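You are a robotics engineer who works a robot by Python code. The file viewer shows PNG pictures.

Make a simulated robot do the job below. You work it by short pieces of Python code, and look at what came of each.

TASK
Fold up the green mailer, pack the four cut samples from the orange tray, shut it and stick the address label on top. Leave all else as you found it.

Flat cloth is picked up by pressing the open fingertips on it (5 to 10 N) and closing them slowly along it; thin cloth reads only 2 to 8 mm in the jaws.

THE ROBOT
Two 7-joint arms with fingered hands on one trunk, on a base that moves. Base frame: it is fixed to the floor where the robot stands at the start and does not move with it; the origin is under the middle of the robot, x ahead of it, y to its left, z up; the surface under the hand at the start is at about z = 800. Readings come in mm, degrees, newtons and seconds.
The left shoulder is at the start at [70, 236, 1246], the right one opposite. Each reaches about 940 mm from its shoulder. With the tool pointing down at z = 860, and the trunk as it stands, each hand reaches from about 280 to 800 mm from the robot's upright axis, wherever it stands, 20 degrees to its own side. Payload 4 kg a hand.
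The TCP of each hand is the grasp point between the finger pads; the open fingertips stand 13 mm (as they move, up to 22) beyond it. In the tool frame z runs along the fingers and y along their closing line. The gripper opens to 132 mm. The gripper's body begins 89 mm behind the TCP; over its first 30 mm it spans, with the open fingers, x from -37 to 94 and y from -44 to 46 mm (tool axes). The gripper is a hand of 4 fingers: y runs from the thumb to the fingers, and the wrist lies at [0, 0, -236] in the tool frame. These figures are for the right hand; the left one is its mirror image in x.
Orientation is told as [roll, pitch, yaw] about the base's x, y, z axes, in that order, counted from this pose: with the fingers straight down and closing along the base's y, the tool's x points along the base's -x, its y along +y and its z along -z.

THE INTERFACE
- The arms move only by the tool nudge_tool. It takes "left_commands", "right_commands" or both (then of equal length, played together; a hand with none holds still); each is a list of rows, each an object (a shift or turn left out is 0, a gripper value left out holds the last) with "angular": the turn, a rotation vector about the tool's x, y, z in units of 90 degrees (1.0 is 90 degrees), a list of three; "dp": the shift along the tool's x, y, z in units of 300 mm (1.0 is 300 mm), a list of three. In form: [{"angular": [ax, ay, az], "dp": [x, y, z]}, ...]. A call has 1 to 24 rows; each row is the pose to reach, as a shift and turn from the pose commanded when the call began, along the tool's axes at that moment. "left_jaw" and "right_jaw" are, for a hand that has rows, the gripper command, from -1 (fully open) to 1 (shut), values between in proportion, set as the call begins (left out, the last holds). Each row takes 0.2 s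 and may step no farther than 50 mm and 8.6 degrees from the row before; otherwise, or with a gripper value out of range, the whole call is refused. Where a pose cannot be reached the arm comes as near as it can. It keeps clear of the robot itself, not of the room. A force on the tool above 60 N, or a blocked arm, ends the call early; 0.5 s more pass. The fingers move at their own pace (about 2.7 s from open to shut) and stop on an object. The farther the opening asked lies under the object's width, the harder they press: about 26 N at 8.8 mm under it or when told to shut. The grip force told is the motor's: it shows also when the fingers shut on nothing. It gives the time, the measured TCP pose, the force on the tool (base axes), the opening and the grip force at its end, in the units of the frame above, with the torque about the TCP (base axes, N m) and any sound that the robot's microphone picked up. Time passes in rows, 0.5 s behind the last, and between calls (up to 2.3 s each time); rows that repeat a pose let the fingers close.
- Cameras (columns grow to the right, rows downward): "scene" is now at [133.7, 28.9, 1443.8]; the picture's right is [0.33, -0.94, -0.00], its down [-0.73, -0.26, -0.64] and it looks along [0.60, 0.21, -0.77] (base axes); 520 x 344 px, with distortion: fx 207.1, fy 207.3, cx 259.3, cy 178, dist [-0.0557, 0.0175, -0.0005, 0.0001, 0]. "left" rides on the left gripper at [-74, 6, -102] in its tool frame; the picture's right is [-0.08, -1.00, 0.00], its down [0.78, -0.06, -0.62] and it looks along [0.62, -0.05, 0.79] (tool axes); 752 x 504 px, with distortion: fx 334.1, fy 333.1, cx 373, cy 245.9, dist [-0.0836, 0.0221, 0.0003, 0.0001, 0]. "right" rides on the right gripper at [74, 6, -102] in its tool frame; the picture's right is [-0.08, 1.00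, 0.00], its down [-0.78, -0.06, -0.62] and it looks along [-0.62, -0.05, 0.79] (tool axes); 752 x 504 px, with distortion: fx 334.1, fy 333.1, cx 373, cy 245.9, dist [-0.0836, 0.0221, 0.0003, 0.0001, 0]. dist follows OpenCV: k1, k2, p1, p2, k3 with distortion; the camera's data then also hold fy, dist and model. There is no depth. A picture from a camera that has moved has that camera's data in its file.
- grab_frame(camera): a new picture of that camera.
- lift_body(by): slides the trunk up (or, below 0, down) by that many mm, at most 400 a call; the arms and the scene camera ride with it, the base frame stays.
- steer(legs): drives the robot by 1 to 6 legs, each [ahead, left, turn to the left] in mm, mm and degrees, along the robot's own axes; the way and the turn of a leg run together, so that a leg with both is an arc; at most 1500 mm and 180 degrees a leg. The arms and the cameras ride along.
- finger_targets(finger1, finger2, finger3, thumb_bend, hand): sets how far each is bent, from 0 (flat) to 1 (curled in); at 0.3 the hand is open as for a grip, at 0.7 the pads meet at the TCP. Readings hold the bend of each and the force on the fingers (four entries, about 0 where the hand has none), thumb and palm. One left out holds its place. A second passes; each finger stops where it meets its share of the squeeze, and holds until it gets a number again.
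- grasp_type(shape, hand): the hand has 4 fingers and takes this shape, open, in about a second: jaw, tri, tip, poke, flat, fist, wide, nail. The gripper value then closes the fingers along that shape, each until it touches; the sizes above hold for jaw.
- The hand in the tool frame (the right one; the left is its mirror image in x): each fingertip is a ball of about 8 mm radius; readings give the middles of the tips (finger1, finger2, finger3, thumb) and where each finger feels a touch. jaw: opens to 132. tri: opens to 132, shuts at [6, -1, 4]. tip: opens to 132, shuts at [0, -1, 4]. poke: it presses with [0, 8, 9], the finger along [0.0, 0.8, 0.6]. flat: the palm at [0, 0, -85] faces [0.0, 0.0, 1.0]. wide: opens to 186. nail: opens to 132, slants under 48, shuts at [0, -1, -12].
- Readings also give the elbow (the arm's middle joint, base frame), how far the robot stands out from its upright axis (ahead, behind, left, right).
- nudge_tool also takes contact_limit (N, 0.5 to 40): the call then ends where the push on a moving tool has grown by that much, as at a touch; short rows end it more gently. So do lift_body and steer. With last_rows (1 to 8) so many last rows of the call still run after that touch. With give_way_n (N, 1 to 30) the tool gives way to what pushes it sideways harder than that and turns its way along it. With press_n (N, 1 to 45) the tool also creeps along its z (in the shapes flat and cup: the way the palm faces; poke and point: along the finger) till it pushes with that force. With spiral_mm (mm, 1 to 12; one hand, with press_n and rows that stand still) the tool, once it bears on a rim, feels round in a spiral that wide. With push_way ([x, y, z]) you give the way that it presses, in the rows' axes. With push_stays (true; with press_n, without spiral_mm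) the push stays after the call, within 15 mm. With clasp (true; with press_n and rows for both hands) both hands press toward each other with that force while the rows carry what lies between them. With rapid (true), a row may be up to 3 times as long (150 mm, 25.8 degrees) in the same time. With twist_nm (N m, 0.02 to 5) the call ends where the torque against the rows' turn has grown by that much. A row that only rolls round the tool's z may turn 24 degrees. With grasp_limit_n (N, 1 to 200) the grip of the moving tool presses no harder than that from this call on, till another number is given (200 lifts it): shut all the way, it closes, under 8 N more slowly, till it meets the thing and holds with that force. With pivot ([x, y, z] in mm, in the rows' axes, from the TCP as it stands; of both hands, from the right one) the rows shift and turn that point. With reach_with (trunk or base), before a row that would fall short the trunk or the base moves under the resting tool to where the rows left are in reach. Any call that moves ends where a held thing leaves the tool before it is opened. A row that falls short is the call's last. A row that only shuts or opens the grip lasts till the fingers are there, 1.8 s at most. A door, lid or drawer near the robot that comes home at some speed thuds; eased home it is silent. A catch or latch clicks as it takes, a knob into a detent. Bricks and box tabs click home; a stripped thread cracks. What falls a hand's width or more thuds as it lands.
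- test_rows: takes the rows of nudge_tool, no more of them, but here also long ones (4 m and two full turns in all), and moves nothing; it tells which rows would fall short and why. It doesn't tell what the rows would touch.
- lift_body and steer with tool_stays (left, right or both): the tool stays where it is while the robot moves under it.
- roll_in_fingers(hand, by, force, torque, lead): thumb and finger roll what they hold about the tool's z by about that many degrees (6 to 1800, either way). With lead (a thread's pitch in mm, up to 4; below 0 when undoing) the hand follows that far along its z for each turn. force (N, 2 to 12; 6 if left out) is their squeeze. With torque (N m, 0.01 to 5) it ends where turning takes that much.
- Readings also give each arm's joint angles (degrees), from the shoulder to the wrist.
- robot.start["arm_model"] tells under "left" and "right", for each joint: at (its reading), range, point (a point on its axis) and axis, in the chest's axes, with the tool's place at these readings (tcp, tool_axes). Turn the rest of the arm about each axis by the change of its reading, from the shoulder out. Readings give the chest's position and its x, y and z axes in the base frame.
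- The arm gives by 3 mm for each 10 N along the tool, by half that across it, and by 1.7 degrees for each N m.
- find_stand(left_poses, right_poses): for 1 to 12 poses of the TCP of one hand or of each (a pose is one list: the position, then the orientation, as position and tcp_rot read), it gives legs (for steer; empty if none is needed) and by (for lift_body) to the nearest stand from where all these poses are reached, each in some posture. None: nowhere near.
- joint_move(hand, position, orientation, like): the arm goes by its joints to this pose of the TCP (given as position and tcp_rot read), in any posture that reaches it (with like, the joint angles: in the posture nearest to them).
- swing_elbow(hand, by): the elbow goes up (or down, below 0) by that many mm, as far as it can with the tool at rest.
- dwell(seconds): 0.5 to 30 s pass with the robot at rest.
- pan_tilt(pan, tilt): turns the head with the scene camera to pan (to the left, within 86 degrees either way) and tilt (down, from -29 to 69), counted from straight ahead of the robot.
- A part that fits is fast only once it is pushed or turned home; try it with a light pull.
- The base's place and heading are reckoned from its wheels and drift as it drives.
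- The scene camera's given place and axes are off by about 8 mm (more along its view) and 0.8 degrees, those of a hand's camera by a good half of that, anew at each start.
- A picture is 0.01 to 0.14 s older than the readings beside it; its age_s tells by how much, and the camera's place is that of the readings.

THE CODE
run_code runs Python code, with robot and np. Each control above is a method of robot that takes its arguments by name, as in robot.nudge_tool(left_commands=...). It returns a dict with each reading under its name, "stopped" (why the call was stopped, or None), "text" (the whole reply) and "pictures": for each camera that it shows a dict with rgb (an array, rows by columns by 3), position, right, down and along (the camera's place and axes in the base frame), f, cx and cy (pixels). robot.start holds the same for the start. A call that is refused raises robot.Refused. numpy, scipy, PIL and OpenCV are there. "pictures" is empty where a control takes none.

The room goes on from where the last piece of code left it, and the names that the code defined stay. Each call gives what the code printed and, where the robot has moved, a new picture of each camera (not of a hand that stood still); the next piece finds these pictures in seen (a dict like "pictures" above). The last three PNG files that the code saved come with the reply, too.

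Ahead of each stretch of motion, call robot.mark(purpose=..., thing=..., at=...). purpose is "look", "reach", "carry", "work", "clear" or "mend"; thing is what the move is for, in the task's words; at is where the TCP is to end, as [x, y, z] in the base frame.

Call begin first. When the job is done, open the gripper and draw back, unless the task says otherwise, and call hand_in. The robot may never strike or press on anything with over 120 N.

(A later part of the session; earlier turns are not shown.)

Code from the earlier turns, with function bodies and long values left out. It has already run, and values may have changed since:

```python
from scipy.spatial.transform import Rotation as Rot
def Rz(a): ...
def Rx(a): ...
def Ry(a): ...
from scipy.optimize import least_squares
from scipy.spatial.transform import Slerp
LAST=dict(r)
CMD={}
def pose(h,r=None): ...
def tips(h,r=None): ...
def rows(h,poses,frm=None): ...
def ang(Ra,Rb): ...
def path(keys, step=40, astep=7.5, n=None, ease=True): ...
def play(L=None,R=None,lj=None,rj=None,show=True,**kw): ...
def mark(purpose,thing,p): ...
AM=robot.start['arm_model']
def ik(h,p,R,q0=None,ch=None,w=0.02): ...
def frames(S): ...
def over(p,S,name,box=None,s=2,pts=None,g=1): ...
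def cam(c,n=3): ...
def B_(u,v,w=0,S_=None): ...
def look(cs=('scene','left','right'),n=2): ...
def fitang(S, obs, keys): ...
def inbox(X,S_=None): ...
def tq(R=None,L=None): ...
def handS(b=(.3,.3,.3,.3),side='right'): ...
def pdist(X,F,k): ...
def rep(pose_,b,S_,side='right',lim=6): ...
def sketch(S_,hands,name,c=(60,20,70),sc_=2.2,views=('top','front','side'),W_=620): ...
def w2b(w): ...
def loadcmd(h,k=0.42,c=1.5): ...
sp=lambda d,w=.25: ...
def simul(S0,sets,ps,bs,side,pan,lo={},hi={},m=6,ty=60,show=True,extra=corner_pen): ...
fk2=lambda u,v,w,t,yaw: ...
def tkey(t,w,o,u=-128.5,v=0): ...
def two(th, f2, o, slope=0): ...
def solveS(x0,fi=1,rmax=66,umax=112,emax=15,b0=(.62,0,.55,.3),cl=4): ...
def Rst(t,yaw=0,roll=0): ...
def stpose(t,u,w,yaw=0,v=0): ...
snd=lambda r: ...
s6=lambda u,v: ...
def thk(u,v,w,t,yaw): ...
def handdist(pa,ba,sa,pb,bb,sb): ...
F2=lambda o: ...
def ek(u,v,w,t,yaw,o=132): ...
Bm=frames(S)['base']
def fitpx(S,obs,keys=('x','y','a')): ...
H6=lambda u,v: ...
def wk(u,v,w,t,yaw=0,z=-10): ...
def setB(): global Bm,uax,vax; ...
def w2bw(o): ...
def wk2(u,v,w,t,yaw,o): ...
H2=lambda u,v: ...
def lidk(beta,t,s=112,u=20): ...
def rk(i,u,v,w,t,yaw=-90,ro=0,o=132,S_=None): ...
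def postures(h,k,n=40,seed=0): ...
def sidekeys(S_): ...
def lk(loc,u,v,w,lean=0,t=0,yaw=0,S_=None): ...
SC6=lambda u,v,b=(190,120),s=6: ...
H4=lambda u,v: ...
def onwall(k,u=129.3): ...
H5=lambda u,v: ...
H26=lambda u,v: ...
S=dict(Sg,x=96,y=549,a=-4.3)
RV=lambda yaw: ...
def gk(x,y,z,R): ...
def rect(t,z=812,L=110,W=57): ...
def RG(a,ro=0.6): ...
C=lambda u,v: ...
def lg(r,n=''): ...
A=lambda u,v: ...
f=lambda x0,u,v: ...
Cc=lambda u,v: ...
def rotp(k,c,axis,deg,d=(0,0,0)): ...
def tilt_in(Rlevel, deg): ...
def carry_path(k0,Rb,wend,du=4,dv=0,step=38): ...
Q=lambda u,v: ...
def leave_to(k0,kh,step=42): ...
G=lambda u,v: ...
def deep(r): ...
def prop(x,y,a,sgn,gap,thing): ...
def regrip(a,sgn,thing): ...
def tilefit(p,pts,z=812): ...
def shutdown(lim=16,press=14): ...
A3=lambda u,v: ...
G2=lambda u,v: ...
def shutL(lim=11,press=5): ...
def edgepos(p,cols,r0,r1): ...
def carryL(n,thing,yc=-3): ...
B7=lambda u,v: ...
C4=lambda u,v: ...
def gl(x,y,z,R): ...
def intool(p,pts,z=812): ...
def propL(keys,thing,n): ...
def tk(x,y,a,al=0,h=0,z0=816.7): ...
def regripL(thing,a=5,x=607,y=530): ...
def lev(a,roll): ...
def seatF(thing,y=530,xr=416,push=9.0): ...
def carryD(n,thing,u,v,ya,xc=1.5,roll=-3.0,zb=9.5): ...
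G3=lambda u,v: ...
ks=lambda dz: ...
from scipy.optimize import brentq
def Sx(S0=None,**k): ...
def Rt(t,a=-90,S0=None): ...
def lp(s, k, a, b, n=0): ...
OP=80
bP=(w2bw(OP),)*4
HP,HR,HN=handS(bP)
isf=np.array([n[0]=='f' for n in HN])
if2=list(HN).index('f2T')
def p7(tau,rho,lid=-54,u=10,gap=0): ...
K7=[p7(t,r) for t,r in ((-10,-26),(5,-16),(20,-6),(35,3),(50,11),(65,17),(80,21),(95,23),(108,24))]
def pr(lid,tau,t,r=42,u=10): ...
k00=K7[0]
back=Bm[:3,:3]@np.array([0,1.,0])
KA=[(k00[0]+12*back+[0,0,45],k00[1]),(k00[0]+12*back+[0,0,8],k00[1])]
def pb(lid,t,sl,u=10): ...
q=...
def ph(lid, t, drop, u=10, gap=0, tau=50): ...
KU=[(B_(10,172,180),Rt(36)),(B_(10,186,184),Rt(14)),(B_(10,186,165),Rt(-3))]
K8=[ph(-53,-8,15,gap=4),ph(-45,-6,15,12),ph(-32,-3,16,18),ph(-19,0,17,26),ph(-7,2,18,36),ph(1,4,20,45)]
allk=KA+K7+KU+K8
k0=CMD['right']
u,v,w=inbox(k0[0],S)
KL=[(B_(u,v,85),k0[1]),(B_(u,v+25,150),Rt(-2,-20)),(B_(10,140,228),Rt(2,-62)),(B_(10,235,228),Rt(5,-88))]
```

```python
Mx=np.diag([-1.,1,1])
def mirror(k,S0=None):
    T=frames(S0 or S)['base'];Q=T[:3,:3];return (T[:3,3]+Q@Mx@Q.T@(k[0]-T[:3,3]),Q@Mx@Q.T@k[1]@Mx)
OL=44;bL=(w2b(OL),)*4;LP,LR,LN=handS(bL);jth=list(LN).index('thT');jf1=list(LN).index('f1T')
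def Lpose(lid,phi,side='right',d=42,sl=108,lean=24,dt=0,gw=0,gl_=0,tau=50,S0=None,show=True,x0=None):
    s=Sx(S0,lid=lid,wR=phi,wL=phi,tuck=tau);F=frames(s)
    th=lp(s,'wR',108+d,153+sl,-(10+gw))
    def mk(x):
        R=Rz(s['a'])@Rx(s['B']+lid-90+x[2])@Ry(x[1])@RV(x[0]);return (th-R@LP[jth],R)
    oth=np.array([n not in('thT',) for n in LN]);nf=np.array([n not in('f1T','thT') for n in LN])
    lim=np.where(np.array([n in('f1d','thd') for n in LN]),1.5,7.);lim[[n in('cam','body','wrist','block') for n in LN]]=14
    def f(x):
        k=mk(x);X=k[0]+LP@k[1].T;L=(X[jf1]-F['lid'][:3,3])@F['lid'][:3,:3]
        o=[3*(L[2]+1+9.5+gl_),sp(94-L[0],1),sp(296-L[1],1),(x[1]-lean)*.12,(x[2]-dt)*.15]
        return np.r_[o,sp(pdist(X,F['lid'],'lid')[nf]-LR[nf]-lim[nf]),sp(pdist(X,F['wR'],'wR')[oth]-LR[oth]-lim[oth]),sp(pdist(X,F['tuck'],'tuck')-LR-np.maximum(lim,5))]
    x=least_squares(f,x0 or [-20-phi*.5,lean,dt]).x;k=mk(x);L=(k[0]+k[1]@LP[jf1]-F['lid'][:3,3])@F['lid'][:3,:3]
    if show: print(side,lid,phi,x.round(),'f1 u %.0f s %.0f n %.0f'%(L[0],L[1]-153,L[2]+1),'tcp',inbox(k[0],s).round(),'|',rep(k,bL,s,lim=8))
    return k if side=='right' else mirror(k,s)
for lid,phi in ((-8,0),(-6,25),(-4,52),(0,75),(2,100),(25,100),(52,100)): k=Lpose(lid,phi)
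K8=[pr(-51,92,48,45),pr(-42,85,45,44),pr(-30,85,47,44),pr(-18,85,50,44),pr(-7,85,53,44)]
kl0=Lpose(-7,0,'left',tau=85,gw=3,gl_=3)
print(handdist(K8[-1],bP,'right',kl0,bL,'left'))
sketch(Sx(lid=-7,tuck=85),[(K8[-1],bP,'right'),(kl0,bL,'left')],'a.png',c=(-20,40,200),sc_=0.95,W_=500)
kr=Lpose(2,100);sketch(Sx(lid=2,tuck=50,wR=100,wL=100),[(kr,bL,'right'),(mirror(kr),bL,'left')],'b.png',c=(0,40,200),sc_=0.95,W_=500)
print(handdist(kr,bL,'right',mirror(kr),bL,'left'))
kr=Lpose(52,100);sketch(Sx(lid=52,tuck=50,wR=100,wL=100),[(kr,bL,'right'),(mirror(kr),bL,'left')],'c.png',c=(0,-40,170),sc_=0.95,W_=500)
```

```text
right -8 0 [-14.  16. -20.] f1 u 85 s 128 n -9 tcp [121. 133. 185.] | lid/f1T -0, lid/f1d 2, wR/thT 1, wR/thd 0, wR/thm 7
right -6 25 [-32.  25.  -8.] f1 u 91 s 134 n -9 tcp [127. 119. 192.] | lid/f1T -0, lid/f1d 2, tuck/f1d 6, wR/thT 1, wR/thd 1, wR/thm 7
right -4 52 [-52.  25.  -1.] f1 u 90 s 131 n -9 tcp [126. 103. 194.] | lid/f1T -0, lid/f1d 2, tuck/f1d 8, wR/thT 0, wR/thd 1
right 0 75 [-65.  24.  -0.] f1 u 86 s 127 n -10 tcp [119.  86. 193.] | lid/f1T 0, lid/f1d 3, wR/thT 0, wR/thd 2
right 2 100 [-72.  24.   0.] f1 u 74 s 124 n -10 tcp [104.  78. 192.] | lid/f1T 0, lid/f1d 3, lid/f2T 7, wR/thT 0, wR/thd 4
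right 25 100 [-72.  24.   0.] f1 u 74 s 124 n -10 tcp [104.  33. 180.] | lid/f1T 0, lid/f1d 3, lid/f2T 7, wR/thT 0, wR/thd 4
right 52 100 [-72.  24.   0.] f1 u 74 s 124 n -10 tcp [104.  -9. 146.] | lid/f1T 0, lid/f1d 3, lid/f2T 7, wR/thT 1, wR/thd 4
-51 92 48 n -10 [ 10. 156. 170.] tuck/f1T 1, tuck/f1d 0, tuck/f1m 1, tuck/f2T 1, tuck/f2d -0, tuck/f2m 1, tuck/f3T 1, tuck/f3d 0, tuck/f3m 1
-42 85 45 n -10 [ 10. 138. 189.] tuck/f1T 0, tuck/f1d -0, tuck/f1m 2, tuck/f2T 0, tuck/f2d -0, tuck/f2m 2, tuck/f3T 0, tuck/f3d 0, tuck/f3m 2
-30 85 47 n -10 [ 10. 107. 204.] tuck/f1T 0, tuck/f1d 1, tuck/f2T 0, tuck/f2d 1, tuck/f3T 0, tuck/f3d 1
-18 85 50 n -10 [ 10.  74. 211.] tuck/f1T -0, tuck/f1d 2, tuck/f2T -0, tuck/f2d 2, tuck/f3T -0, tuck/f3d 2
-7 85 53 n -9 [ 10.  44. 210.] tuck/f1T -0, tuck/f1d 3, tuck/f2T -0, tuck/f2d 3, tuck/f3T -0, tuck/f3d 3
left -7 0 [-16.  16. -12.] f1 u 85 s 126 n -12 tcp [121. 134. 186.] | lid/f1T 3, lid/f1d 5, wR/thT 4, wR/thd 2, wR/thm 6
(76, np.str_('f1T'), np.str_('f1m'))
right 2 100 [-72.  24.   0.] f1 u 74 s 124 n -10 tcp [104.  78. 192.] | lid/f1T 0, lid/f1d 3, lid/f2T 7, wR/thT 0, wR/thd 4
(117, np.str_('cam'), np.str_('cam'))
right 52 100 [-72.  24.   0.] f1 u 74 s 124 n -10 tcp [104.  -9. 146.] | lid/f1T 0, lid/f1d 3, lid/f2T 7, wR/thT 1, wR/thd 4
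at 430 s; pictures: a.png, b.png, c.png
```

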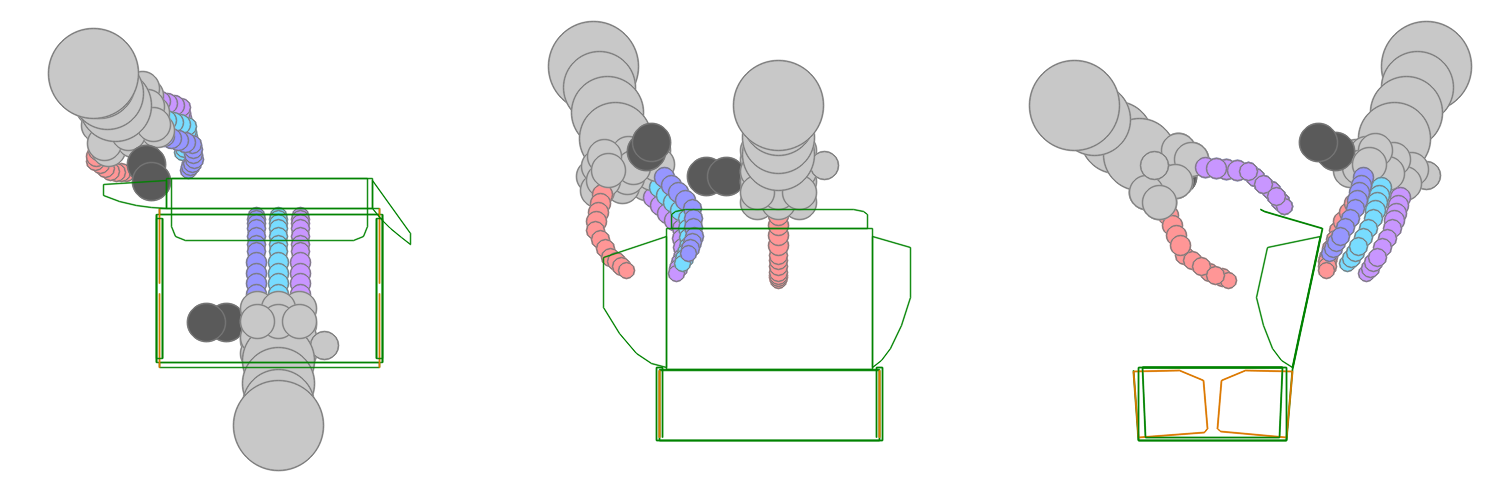

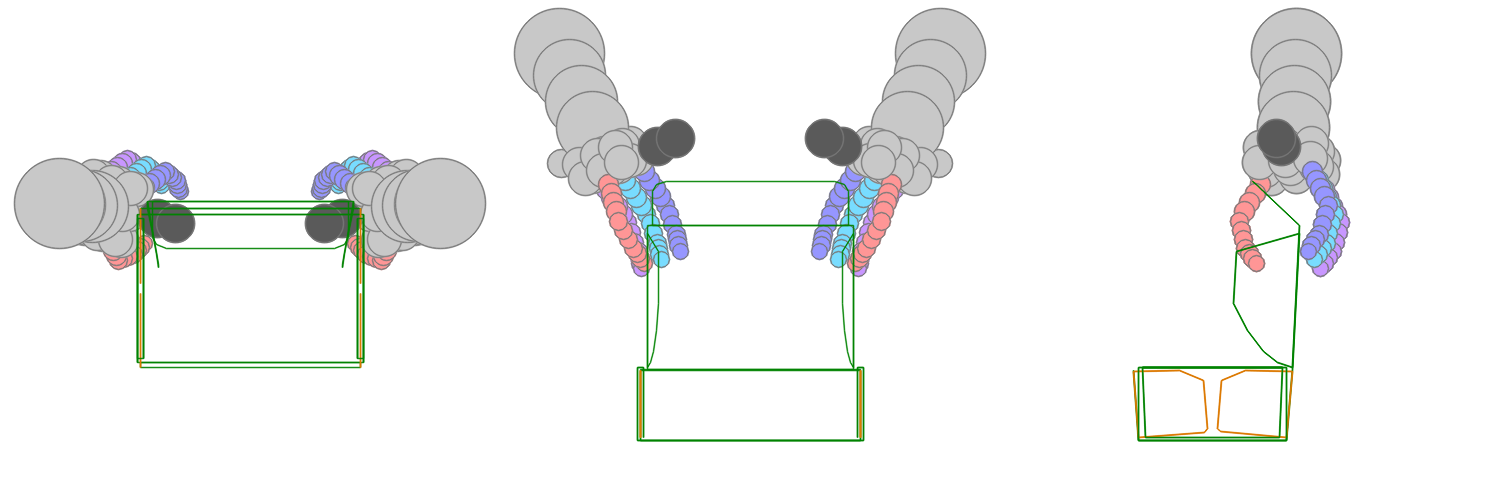

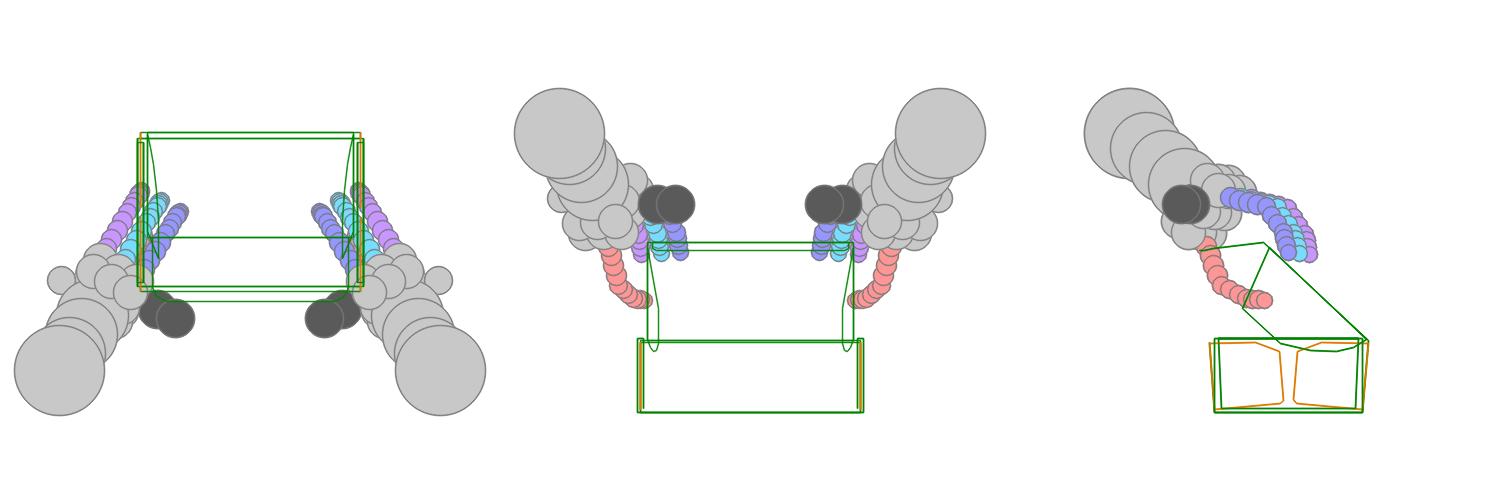

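```python
CMD['right']=(0.5*(loadcmd('right',k=.3)[0]+CMD['right'][0]),CMD['right'][1])
k0=CMD['right'];u,v,w=inbox(k0[0],S)
mark('clear','blue cut sample',B_(u,v,85))
r=play(R=[k0,k0,(B_(u,v,w+12),k0[1]),(B_(u,v,w+38),k0[1])],rj=1-2*114/186,show=False);lg(r,'open')
Ph3=cam('right',1);over(Ph3,None,'a.png',None,1,g=0.7)
k0=CMD['right']
KL=[(B_(u,v+8,115),k0[1]),(B_(u,v+35,160),Rt(-2,-22)),(B_(10,140,226),Rt(2,-62)),(B_(10,232,224),Rt(5,-88))]
mark('reach','tuck flap of the lid',KA[0][0])
pl=path([k0]+KL+[KA[0]],step=40);print(len(pl),tq(R=pl))
r=play(R=pl,rj=1-2*OP/186);print(CMD['right'][0])
P=look()
over(P['right'],S,'b.png',None,1.6,g=0.8);over(P['scene'],S,'c.png',(200,100,380,280),5)
```

```text
open t 433.2 None w 113.6 g 0.0 ff [0.0, 0.0, 0.0, 0.0, 0.0, 0.0] F [ 0.8 -0.5  0.2] z 879.6 touch None tips [[64.9, 4.3], [65.2, 4.9], [65.8, 5.4], [-66.7, 2.9]]
14 every row is in reach
t 437.3 stopped: None
   right joints allow a turn about the tool's z of [60.0, -330.0]
  left [-204.6  592.5 1003.1] z [ 34.  14. -93.] y [94. -8. 33.] F [ 0.1  0.7 -0.5] M [ 2. -0.  7.] w 40.5 g 0.0 ff [0.0, 0.0, 0.0, 0.1, 0.0, 0.1] q [  90.   64. -106.  111.  -55.    2.   42.]
  right [ 123.8  795.4 1005.4] z [   1.    9. -100.] y [ 7. 99.  9.] F [-0.5 -0.   0.6] M [-1.  2.  3.] w 79.2 g 0.0 ff [0.0, 0.0, 0.0, 0.1, 0.0, 0.0] q [  90.   -4. -116.   33.  -71.   18.  135.]
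[ 124.6  795.9 1004.9]
at 437 s; pictures: scene, right, a.png, b.png, c.png
```

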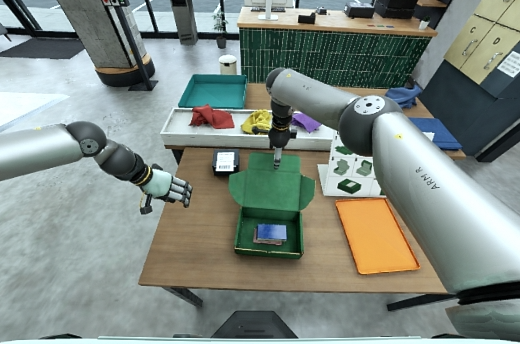

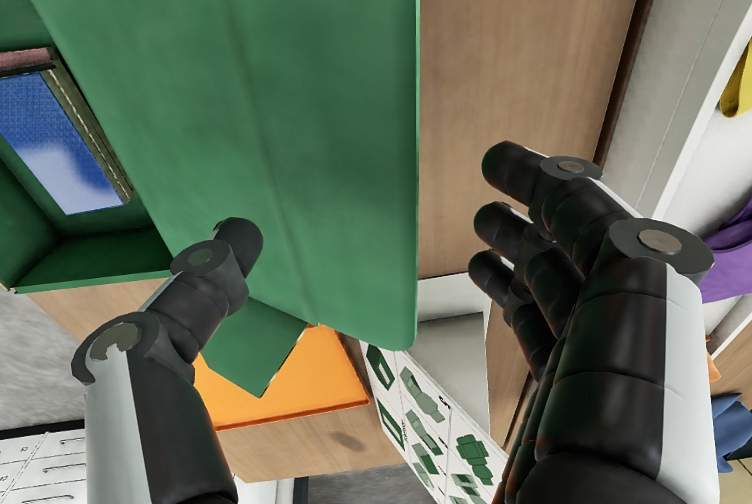

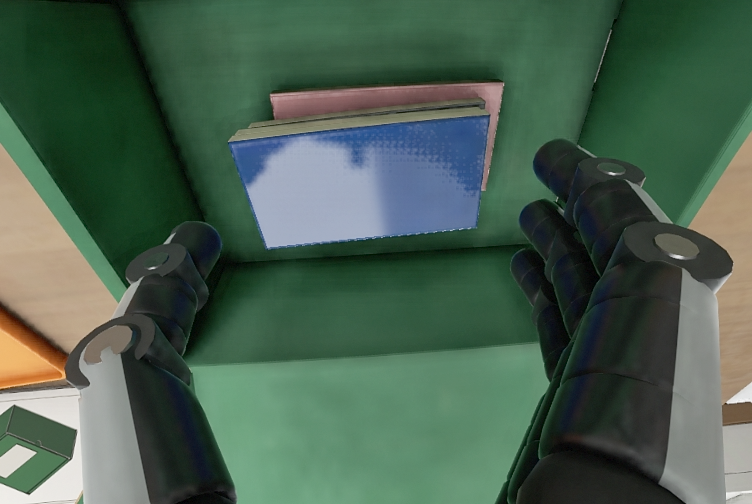

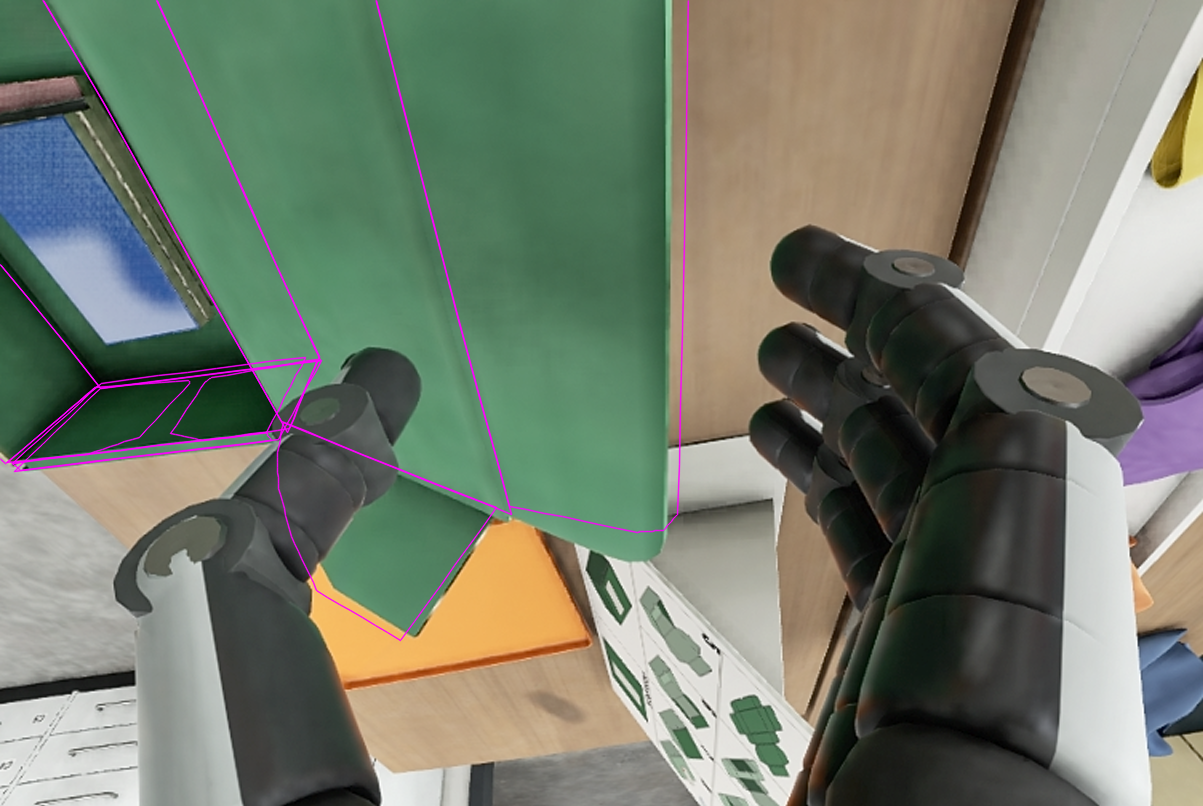

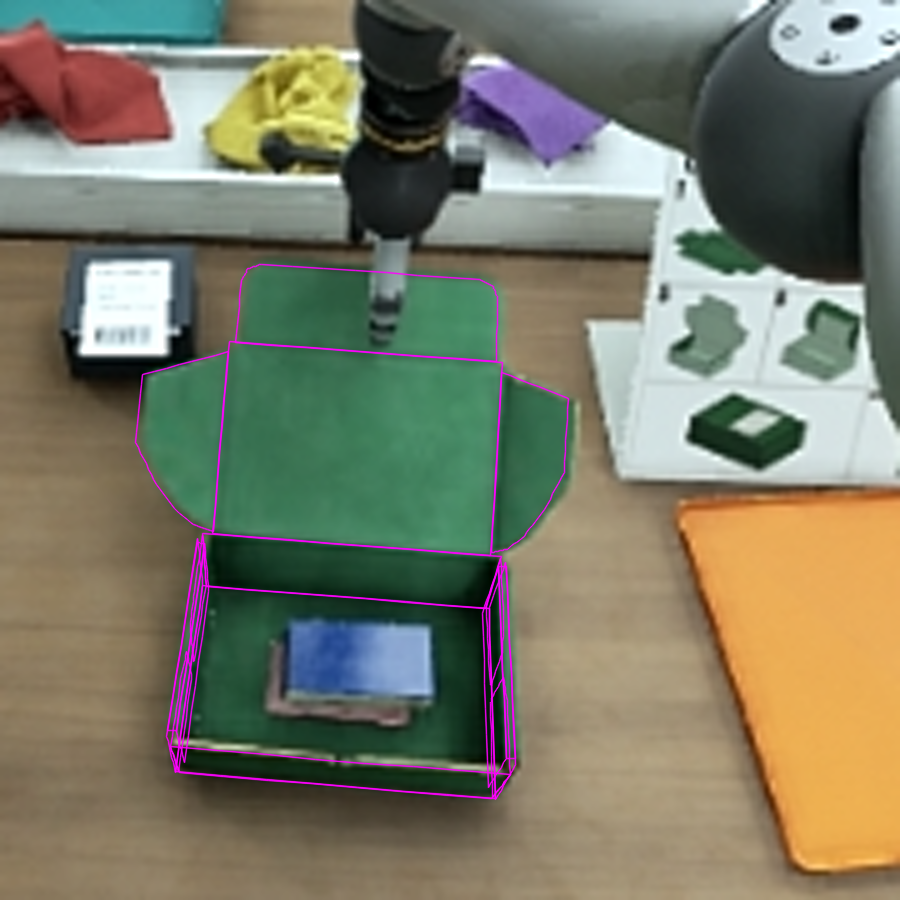

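```python
pR=P['right'];pS=P['scene'];S5=lambda u,v:(200+(u+.5)/5-.5,100+(v+.5)/5-.5)
obs=[(pR,'lid',(108,304),H6(510,521)),(pR,'tuck',(99,367),H6(652,558)),(pR,'tuck',(88,372),H6(667,535)),(pR,'wR',(174.5,273),H6(417,635)),(pS,'wR',(174.5,273),S5(580,402)),(pS,'tuck',(-88,372),S5(262,259)),(pS,'tuck',(88,372),S5(482,272)),(pS,'wL',(-174.5,273),S5(143,373))]
S1=fitang(S,obs,['lid','tuck','wR','wL'])
over(pR,S1,'b.png',None,1.6,g=0.8)
```

```text
{'lid': -51.3, 'tuck': -4.1, 'wR': 39.8, 'wL': -4.1} [-1.9 -1.1  1.  -2.5  0.2  2.8  0.2  0.4 -0.2 -0.1 -0.3  0.  -0.1  0.6 -0.1  0.3]
at 437 s; pictures: b.png
```

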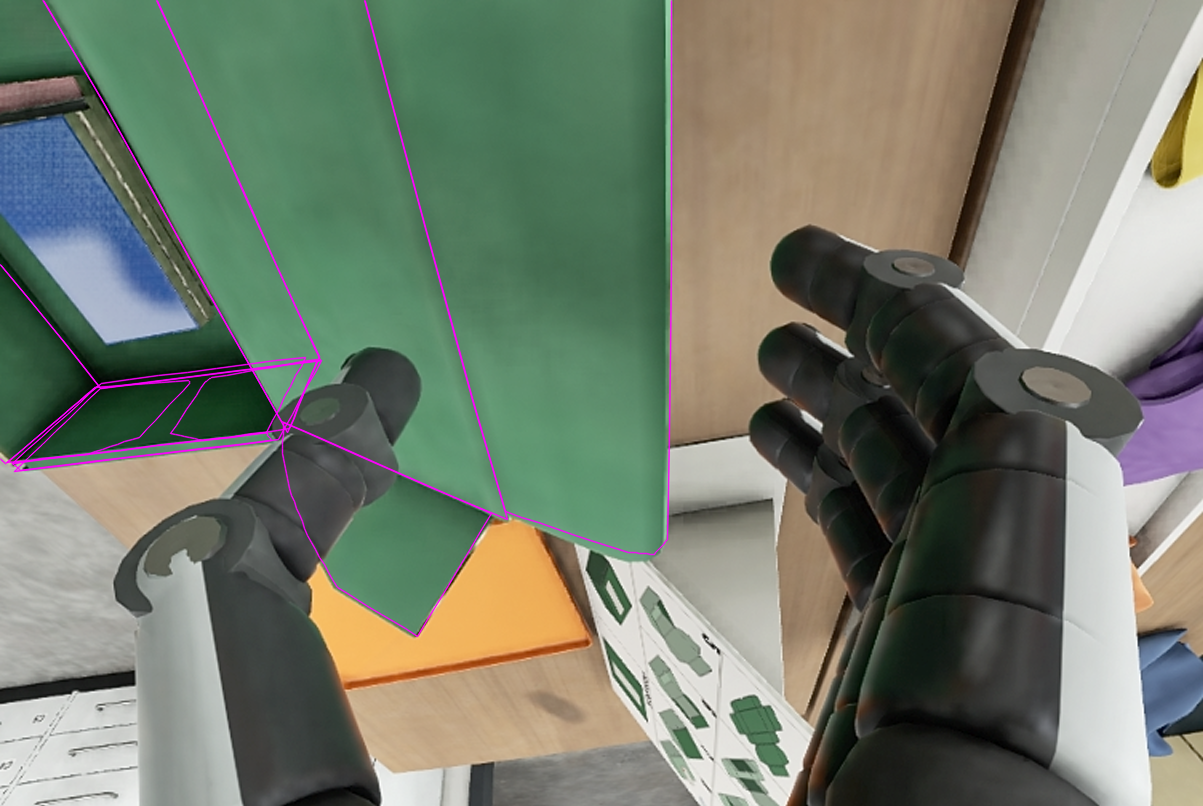

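```python
S.update(lid=-51.3,tuck=-4,wR=40,wL=-4);setB()
K7=[p7(t,r,lid=-53) for t,r in ((-4,-24),(8,-16),(22,-6),(36,3),(50,11),(65,17),(80,21),(95,23),(108,24))]
k00=K7[0]
pl=path([CMD['right'],(k00[0]+9*back+[0,0,14],k00[1]),k00],n=4)+path(K7,n=12)
print(tq(R=pl))
mark('work','tuck flap of the lid',K7[-1][0])
r=play(R=pl,grasp_limit_n=200);print(r.get('right_touch'))
P=look()
S1=Sx(lid=-53,tuck=108)
over(P['right'],S1,'b.png',None,1.6,g=0.8);over(P['scene'],S1,'c.png',(200,100,380,280),5);over(P['left'],S1,'a.png',None,1.4)
```

```text
-4 -24 thumb s 123 f2m ball r 63 n -27 [ 10. 233. 159.] | lid/thT 1, tuck/f1d 0, tuck/f1m 0, tuck/f2d 0, tuck/f2m 0, tuck/f3d 0, tuck/f3m 0
8 -16 thumb s 122 f2m ball r 62 n -27 [ 10. 229. 165.] | lid/thT 0, tuck/f1d 1, tuck/f1m -0, tuck/f2d 1, tuck/f2m -0, tuck/f3d 1, tuck/f3m -0
22 -6 thumb s 119 f1m ball r 60 n -26 [ 10. 223. 172.] | lid/thT 1, tuck/f1d 0, tuck/f1m 0, tuck/f2d 0, tuck/f2m 0, tuck/f3d 0, tuck/f3m 0
36 3 thumb s 115 f1m ball r 58 n -25 [ 10. 215. 176.] | lid/thT 1, tuck/f1d 0, tuck/f1m -0, tuck/f2d 0, tuck/f2m -0, tuck/f3d 0, tuck/f3m -0
50 11 thumb s 108 f1m ball r 55 n -24 [ 10. 205. 178.] | lid/thT 1, lid/thd 6, tuck/f1d 0, tuck/f1m 0, tuck/f2d 0, tuck/f2m 0, tuck/f3d 0, tuck/f3m 0
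65 17 thumb s 99 f1m ball r 51 n -22 [ 10. 193. 176.] | lid/thT 1, lid/thd 6, tuck/f1d 1, tuck/f1m -0, tuck/f2d 1, tuck/f2m 0, tuck/f3d 1, tuck/f3m 0
80 21 thumb s 86 f3m ball r 48 n -19 [ 10. 179. 171.] | lid/thT 0, lid/thd 5, tuck/f1d 1, tuck/f1m -0, tuck/f2d 1, tuck/f2m -0, tuck/f3d 1, tuck/f3m -0
95 23 thumb s 70 f2d ball r 46 n -13 [ 10. 163. 163.] | lid/thT 0, lid/thd 5, tuck/f1T 3, tuck/f1d 0, tuck/f1m 1, tuck/f2T 3, tuck/f2d 0, tuck/f2m 1, tuck/f3T 3, tuck/f3d 0, tuck/f3m 1
108 24 thumb s 57 f1d ball r 47 n -11 [ 10. 152. 157.] | lid/thT 1, lid/thd 5, tuck/f1T 0, tuck/f1d 0, tuck/f1m 5, tuck/f2T 0, tuck/f2d 0, tuck/f2m 5, tuck/f3T 0, tuck/f3d 0, tuck/f3m 5
every row is in reach
t 441.0 stopped: None
   right_touch [[23.1, 42.8, 3.7], [-0.3, 42.1, 2.6], [-23.2, 42.5, 3.0], None]
   right joints allow a turn about the tool's z of [190.0, -360.0]
  left [-205.5  593.  1003.2] z [ 34.  14. -93.] y [94. -7. 33.] F [-0.1  0.2 -0.1] M [ 0.  2. -3.] w 40.5 g 0.1 ff [0.1, 0.0, 0.0, 0.0, 0.0, 0.0] q [  90.   64. -107.  110.  -55.    2.   42.]
  right [119.1 698.6 962.8] z [  7.  83. -55.] y [ 4. 55. 83.] F [-0.3  1.8  1.8] M [ 3. -0.  3.] w 79.2 g 0.0 ff [1.1, 1.0, 0.8, 0.0, 0.0, 0.0] q [  72.   24. -110.  103.  -36.  -76.  146.]
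[[23.1, 42.8, 3.7], [-0.3, 42.1, 2.6], [-23.2, 42.5, 3.0], None]
at 441 s; pictures: scene, right, b.png, c.png, a.png
```

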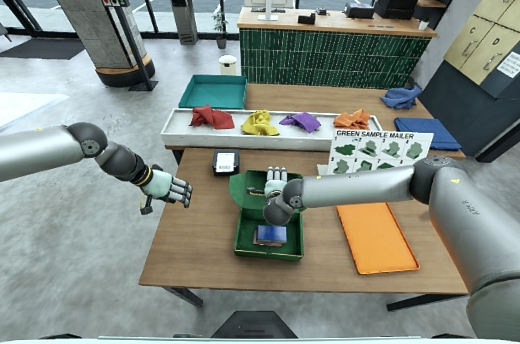

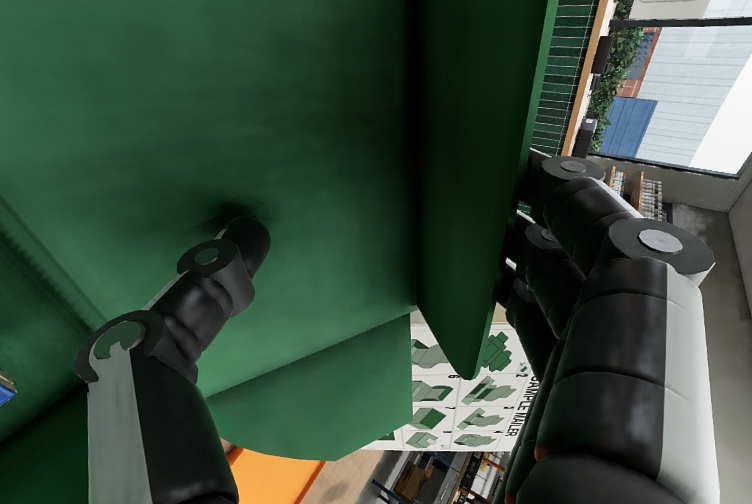

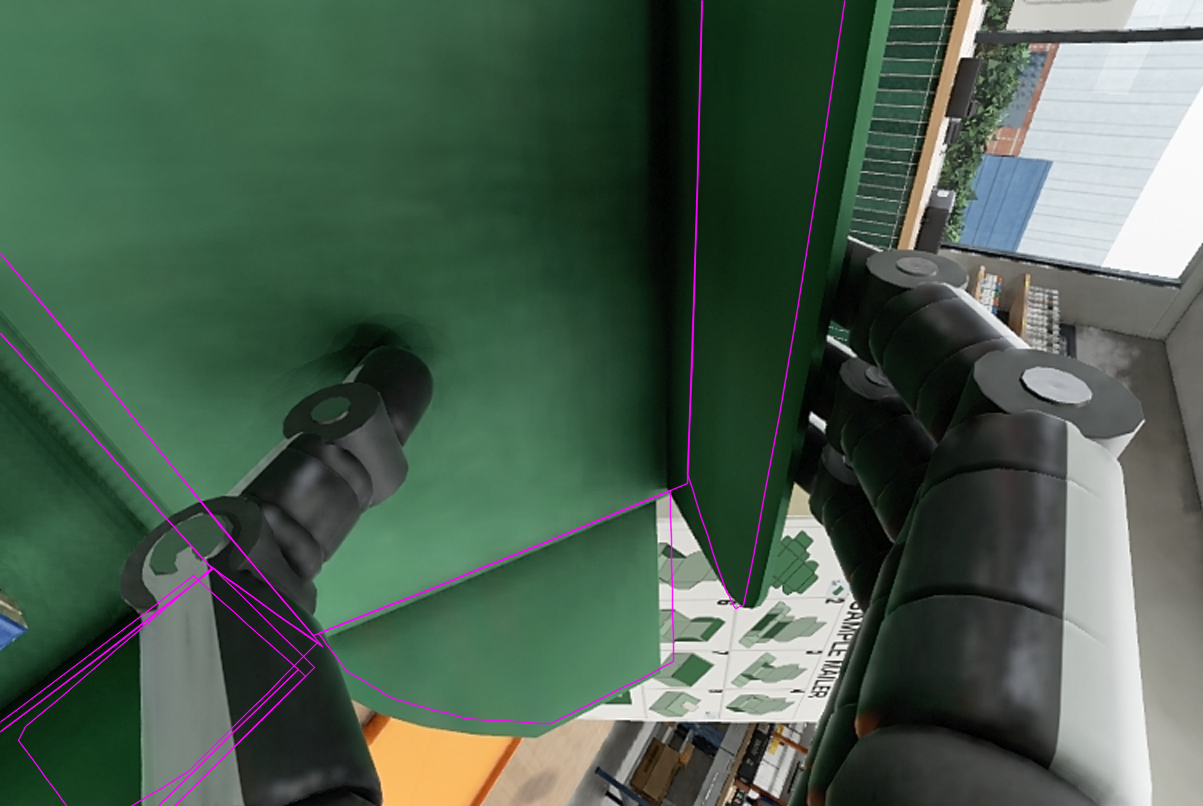

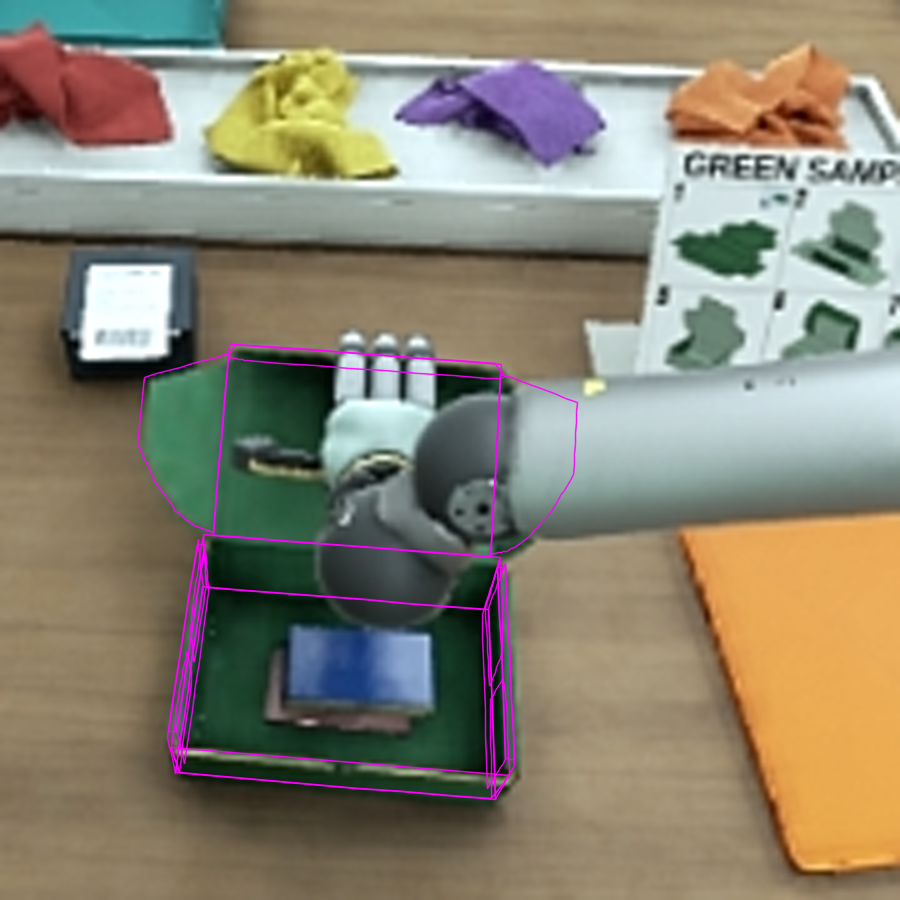

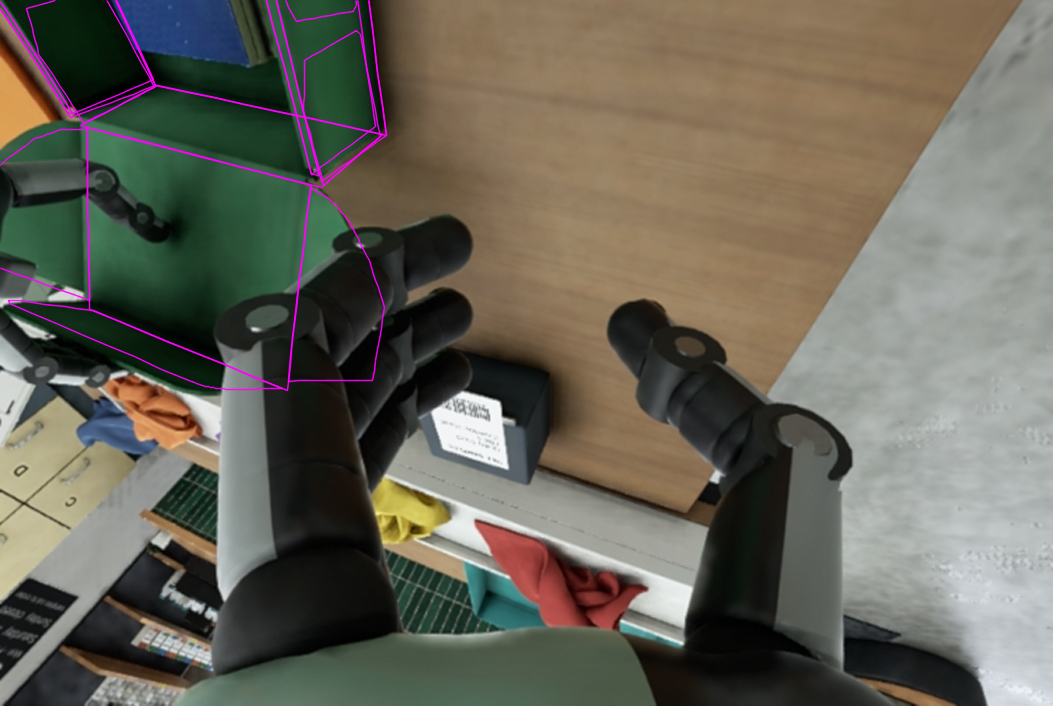

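```python
pR=P['right'];pL=P['left'];pS=P['scene']
obs=[(pR,'lid',(108,304),H6(667,492)),(pR,'tuck',(99,367),H6(752,606)),(pR,'wR',(174.5,273),H6(660,668)),(pR,'wR',(174.5,219),H6(541,736)),(pR,'wR',(108,296),H6(656,502)),(pS,'wL',(-174.5,273),S5(143,380))]
S1=fitang(Sx(lid=-55,tuck=102,B=89),obs,['B','lid','tuck','wR'])
S1=fitang(Sx(lid=-55,tuck=102,B=89),obs,['y','lid','tuck','wR'])
over(pR,S1,'b.png',None,1.6,g=0.7);over(pL,S1,'a.png',(0,0,380,320),3,g=0.7)
print(inbox(tips('right')[1],S1))
```

```text
{'B': 91.9, 'lid': -61.9, 'tuck': 98.0, 'wR': 39.2} [ 2.2 -1.8  0.5  1.3 -0.1  0.8 -2.3  0.3 -1.3 -3.4 -0.1  1.3]
{'y': 545.1, 'lid': -59.0, 'tuck': 98.0, 'wR': 39.2} [ 2.1 -1.7  0.5  1.2 -0.2  0.8 -2.2  0.4 -1.4 -3.2 -0.   1.3]
[ 11.7 185.8 197.2]
at 441 s; pictures: b.png, a.png
```

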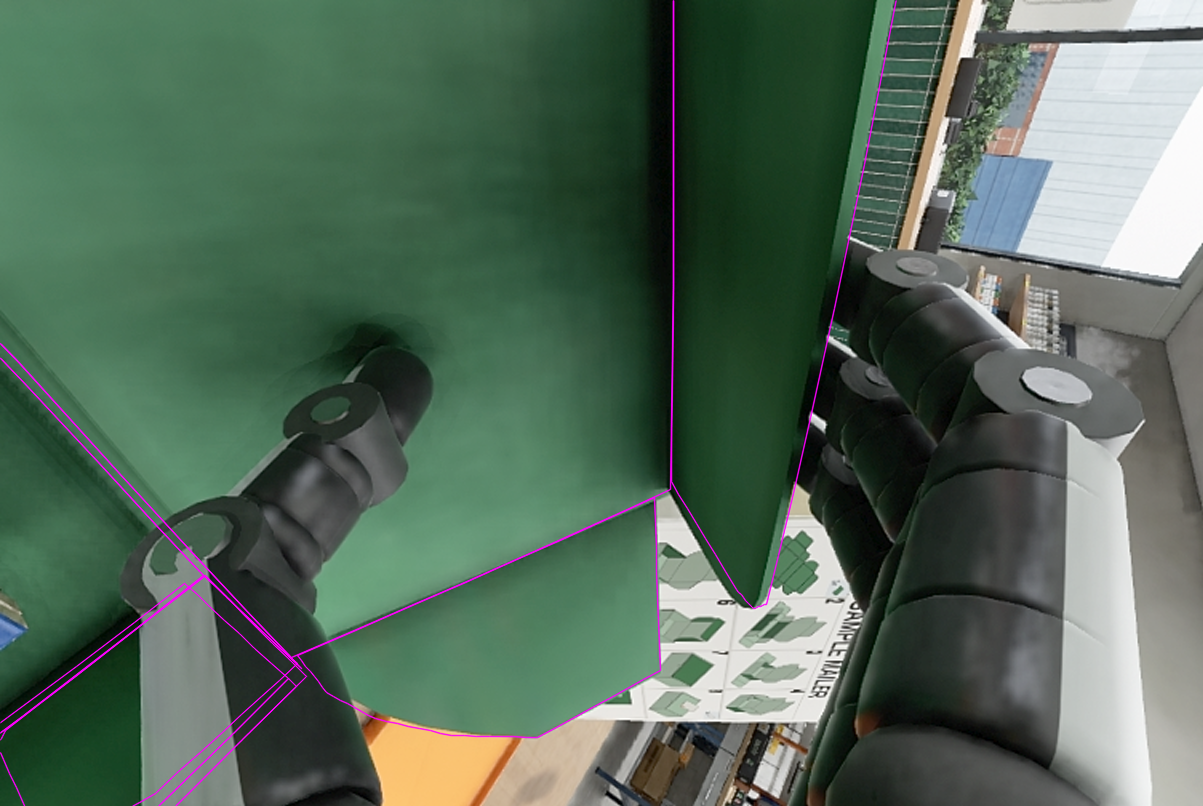

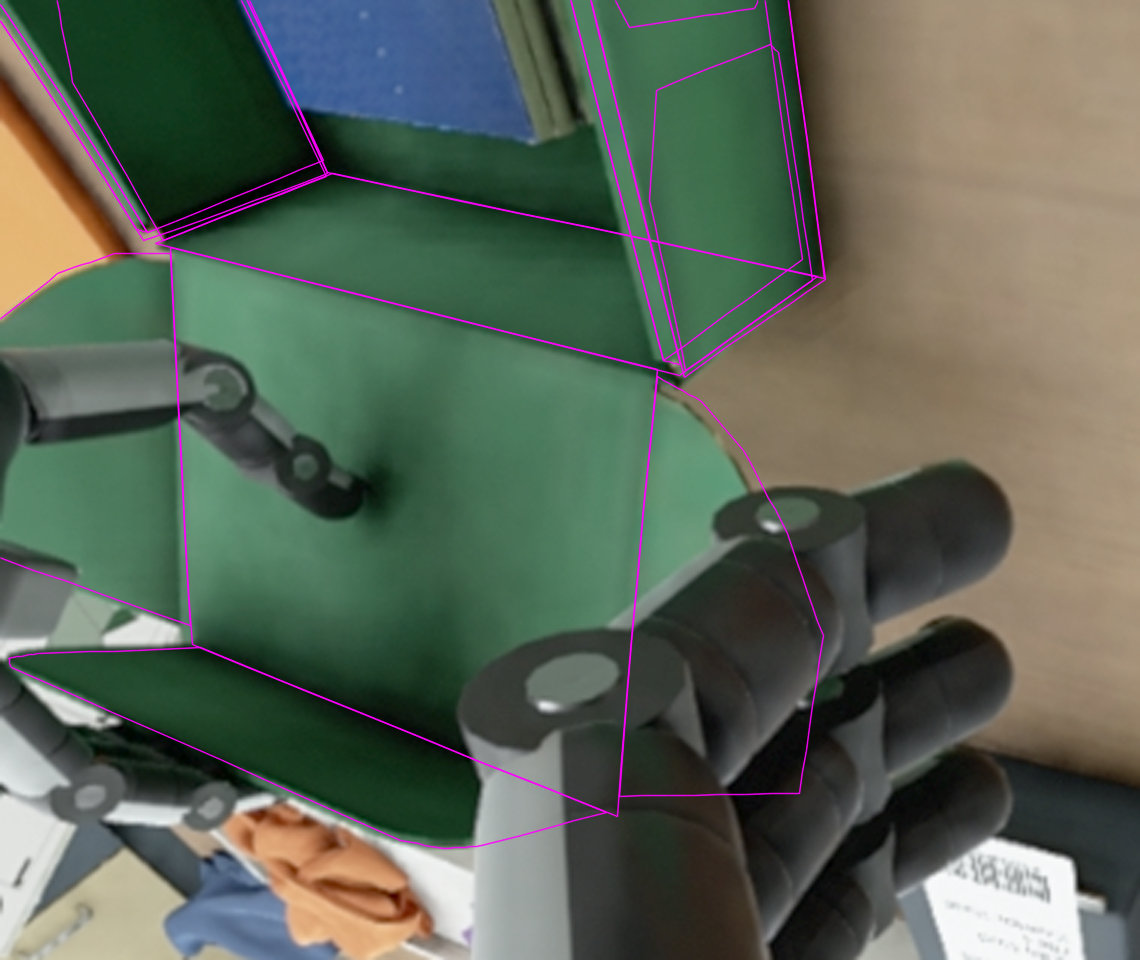

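```python
S.update(y=546,B=89.5,lid=-59.5,tuck=98,wR=40);setB()
K8=[pr(-55,88,49,50),pr(-46,81,45,49),pr(-35,80,46,48),pr(-23,80,48,47),pr(-11,80,51,46)]
kl0=Lpose(-11,-4,'left',tau=80,gw=3,gl_=3,dt=-6)
Q=Bm[:3,:3]
klh=(kl0[0]+Q@[-30,28,18],kl0[1])
CMD['left']=pose('left');kl=CMD['left'];print(inbox(kl[0],S).round(),ang(kl[1],klh[1]))
sl=Slerp([0,1],Rot.from_matrix([kl[1],klh[1]]))
plR=path([CMD['right']]+K8,n=11)
plL=path([kl,(B_(-262,120,222),sl(.55).as_matrix()),(B_(-205,168,215),sl(.9).as_matrix()),klh],n=11)
plL=[plL[0]]+plL[1:]
for i,(a_,b_) in enumerate(zip(plR,plL)):
    li=np.interp(i+1,[0,2,4.3,6.5,8.6,11],[-59,-55,-46,-35,-23,-11])
    print(i,inbox(b_[0],S).round(),rep(b_,bL,Sx(lid=li-6,tuck=80),'left',lim=25),handdist(a_,bP,'right',b_,bL,'left')[0])
print(tq(R=plR,L=plL))
```

```text
-55 88 49 n -11 [ 10. 151. 177.] tuck/f1T 2, tuck/f1d 0, tuck/f1m 4, tuck/f2T 2, tuck/f2d 0, tuck/f2m 4, tuck/f3T 2, tuck/f3d -0, tuck/f3m 4
-46 81 45 n -10 [ 10. 132. 196.] tuck/f1T 1, tuck/f1d -0, tuck/f1m 5, tuck/f2T 1, tuck/f2d -0, tuck/f2m 5, tuck/f3T 1, tuck/f3d -0, tuck/f3m 5
-35 80 46 n -10 [ 10. 103. 209.] tuck/f1T 0, tuck/f1d 1, tuck/f2T 0, tuck/f2d 1, tuck/f3T 0, tuck/f3d 1
-23 80 48 n -10 [ 10.  69. 216.] tuck/f1T 0, tuck/f1d 2, tuck/f2T 0, tuck/f2d 2, tuck/f3T 0, tuck/f3d 2
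-11 80 51 n -10 [ 10.  35. 216.] tuck/f1T 0, tuck/f1d 3, tuck/f2T 0, tuck/f2d 3, tuck/f3T 0, tuck/f3d 3
left -11 -4 [-13.  16. -15.] f1 u 84 s 128 n -12 tcp [119. 129. 187.] | lid/f1T 3, lid/f1d 5, wR/thT 3, wR/thd 2, wR/thm 6
[-304.   24.  200.] 40.38890973156512
0 [-301.   40.  206.]  171
1 [-296.   58.  212.]  164
2 [-288.   77.  217.]  154
3 [-277.   97.  220.]  143
4 [-265.  116.  222.]  138
5 [-250.  136.  221.]  142
6 [-230.  156.  219.]  154
7 [-209.  167.  216.]  145
8 [-188.  168.  212.]  133
9 [-168.  164.  208.] lid/f1T 20, lid/f1d 21, tuck/f1T 24, tuck/f1d 25, wL/f1T 18, wL/f1d 23 122
10 [-149.  157.  205.] lid/f1T 12, lid/f1d 14, tuck/f1T 15, tuck/f1d 16, wL/f1T 14, wL/f1d 19, wL/thT 17, wL/thd 20 112
left hand would fall short: row 8, 9, 10, 11 (row 8: joint 3 at its end (1 is at the shoulder); short by 18.0 mm and 4.0 degrees; another posture of the arm reaches the l
at 441 s; pictures: scene
```

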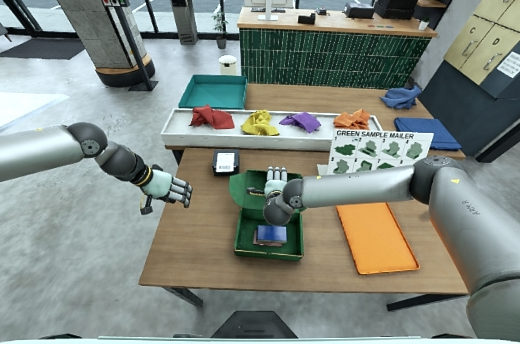

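```python
print(AM['left']['range'],LAST['trunk travel left (down, up)'])
print(robot.test_rows(left_commands=rows('left',plL))['text'][:700])
for lid,dt,lean in ((-2,0,24),(-2,6,30),(3,0,24),(3,8,30),(-6,10,35)):
    k=Lpose(lid,-4,'left',tau=80,gw=3,gl_=3,dt=dt,lean=lean)
    kh=(k[0]+Q@[-30,20,18],k[1]);sl=Slerp([0,1],Rot.from_matrix([kl[1],kh[1]]))
    pl_=path([kl,(B_(-262,100,222),sl(.55).as_matrix()),kh,k],n=12)
    print('   ',tq(L=pl_),[q.round().tolist() for q in postures('left',k,n=10)[:2]])
```

```text
[[-66.0, 170.0], [-23.0, 147.0], [-147.0, 147.0], [2.0, 144.0], [-84.0, 84.0], [-115.0, 115.0], [-172.0, 172.0]] [-862.0, 78.0]
left hand would fall short: row 8, 9, 10, 11 (row 8: joint 3 at its end (1 is at the shoulder); short by 18.0 mm and 4.0 degrees; another posture of the arm reaches the last pose; with reach_with the robot looks for a place from which the rows are in reach)
left fingertips at the last pose, as now bent (base frame): [[768.0, -34.0, 1019.0], [762.0, -15.0, 1008.0], [756.0, 4.0, 997.0], [708.0, -36.0, 1001.0]]
left -2 -4 [-14.  14. -13.] f1 u 83 s 125 n -12 tcp [119. 111. 192.] | lid/f1T 3, lid/f1d 4, wR/thT 4, wR/thd 2, wR/thm 6
    every row is in reach [[94.0, 9.0, -122.0, 60.0, -63.0, 39.0, 66.0], [99.0, -23.0, 143.0, 56.0, 74.0, 32.0, 163.0]]
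left -2 -4 [-14.  15. -13.] f1 u 84 s 126 n -12 tcp [119. 111. 193.] | lid/f1T 3, lid/f1d 4, wR/thT 4, wR/thd 2, wR/thm 6
    every row is in reach [[94.0, 11.0, -121.0, 62.0, -63.0, 38.0, 66.0], [99.0, -22.0, 143.0, 56.0, 74.0, 30.0, 162.0]]
left 3 -4 [-14.  14. -13.] f1 u 83 s 125 n -12 tcp [119. 100. 195.] | lid/f1T 3, lid/f1d 4, wR/thT 4, wR/thd 2, wR/thm 6
    every row is in reach [[94.0, 16.0, -115.0, 72.0, -63.0, 28.0, 70.0]]
left 3 -4 [-14.  14. -12.] f1 u 83 s 125 n -12 tcp [119. 100. 195.] | lid/f1T 3, lid/f1d 4, wR/thT 4, wR/thd 2, wR/thm 6
    every row is in reach [[94.0, 17.0, -114.0, 73.0, -62.0, 26.0, 70.0]]
left -6 -4 [-13.  16. -13.] f1 u 84 s 127 n -12 tcp [119. 119. 191.] | lid/f1T 3, lid/f1d 4, wR/thT 3, wR/thd 2, wR/thm 6
    every row is in reach [[90.0, 4.0, -120.0, 45.0, -72.0, 45.0, 54.0]]
at 441 s; pictures: scene
```

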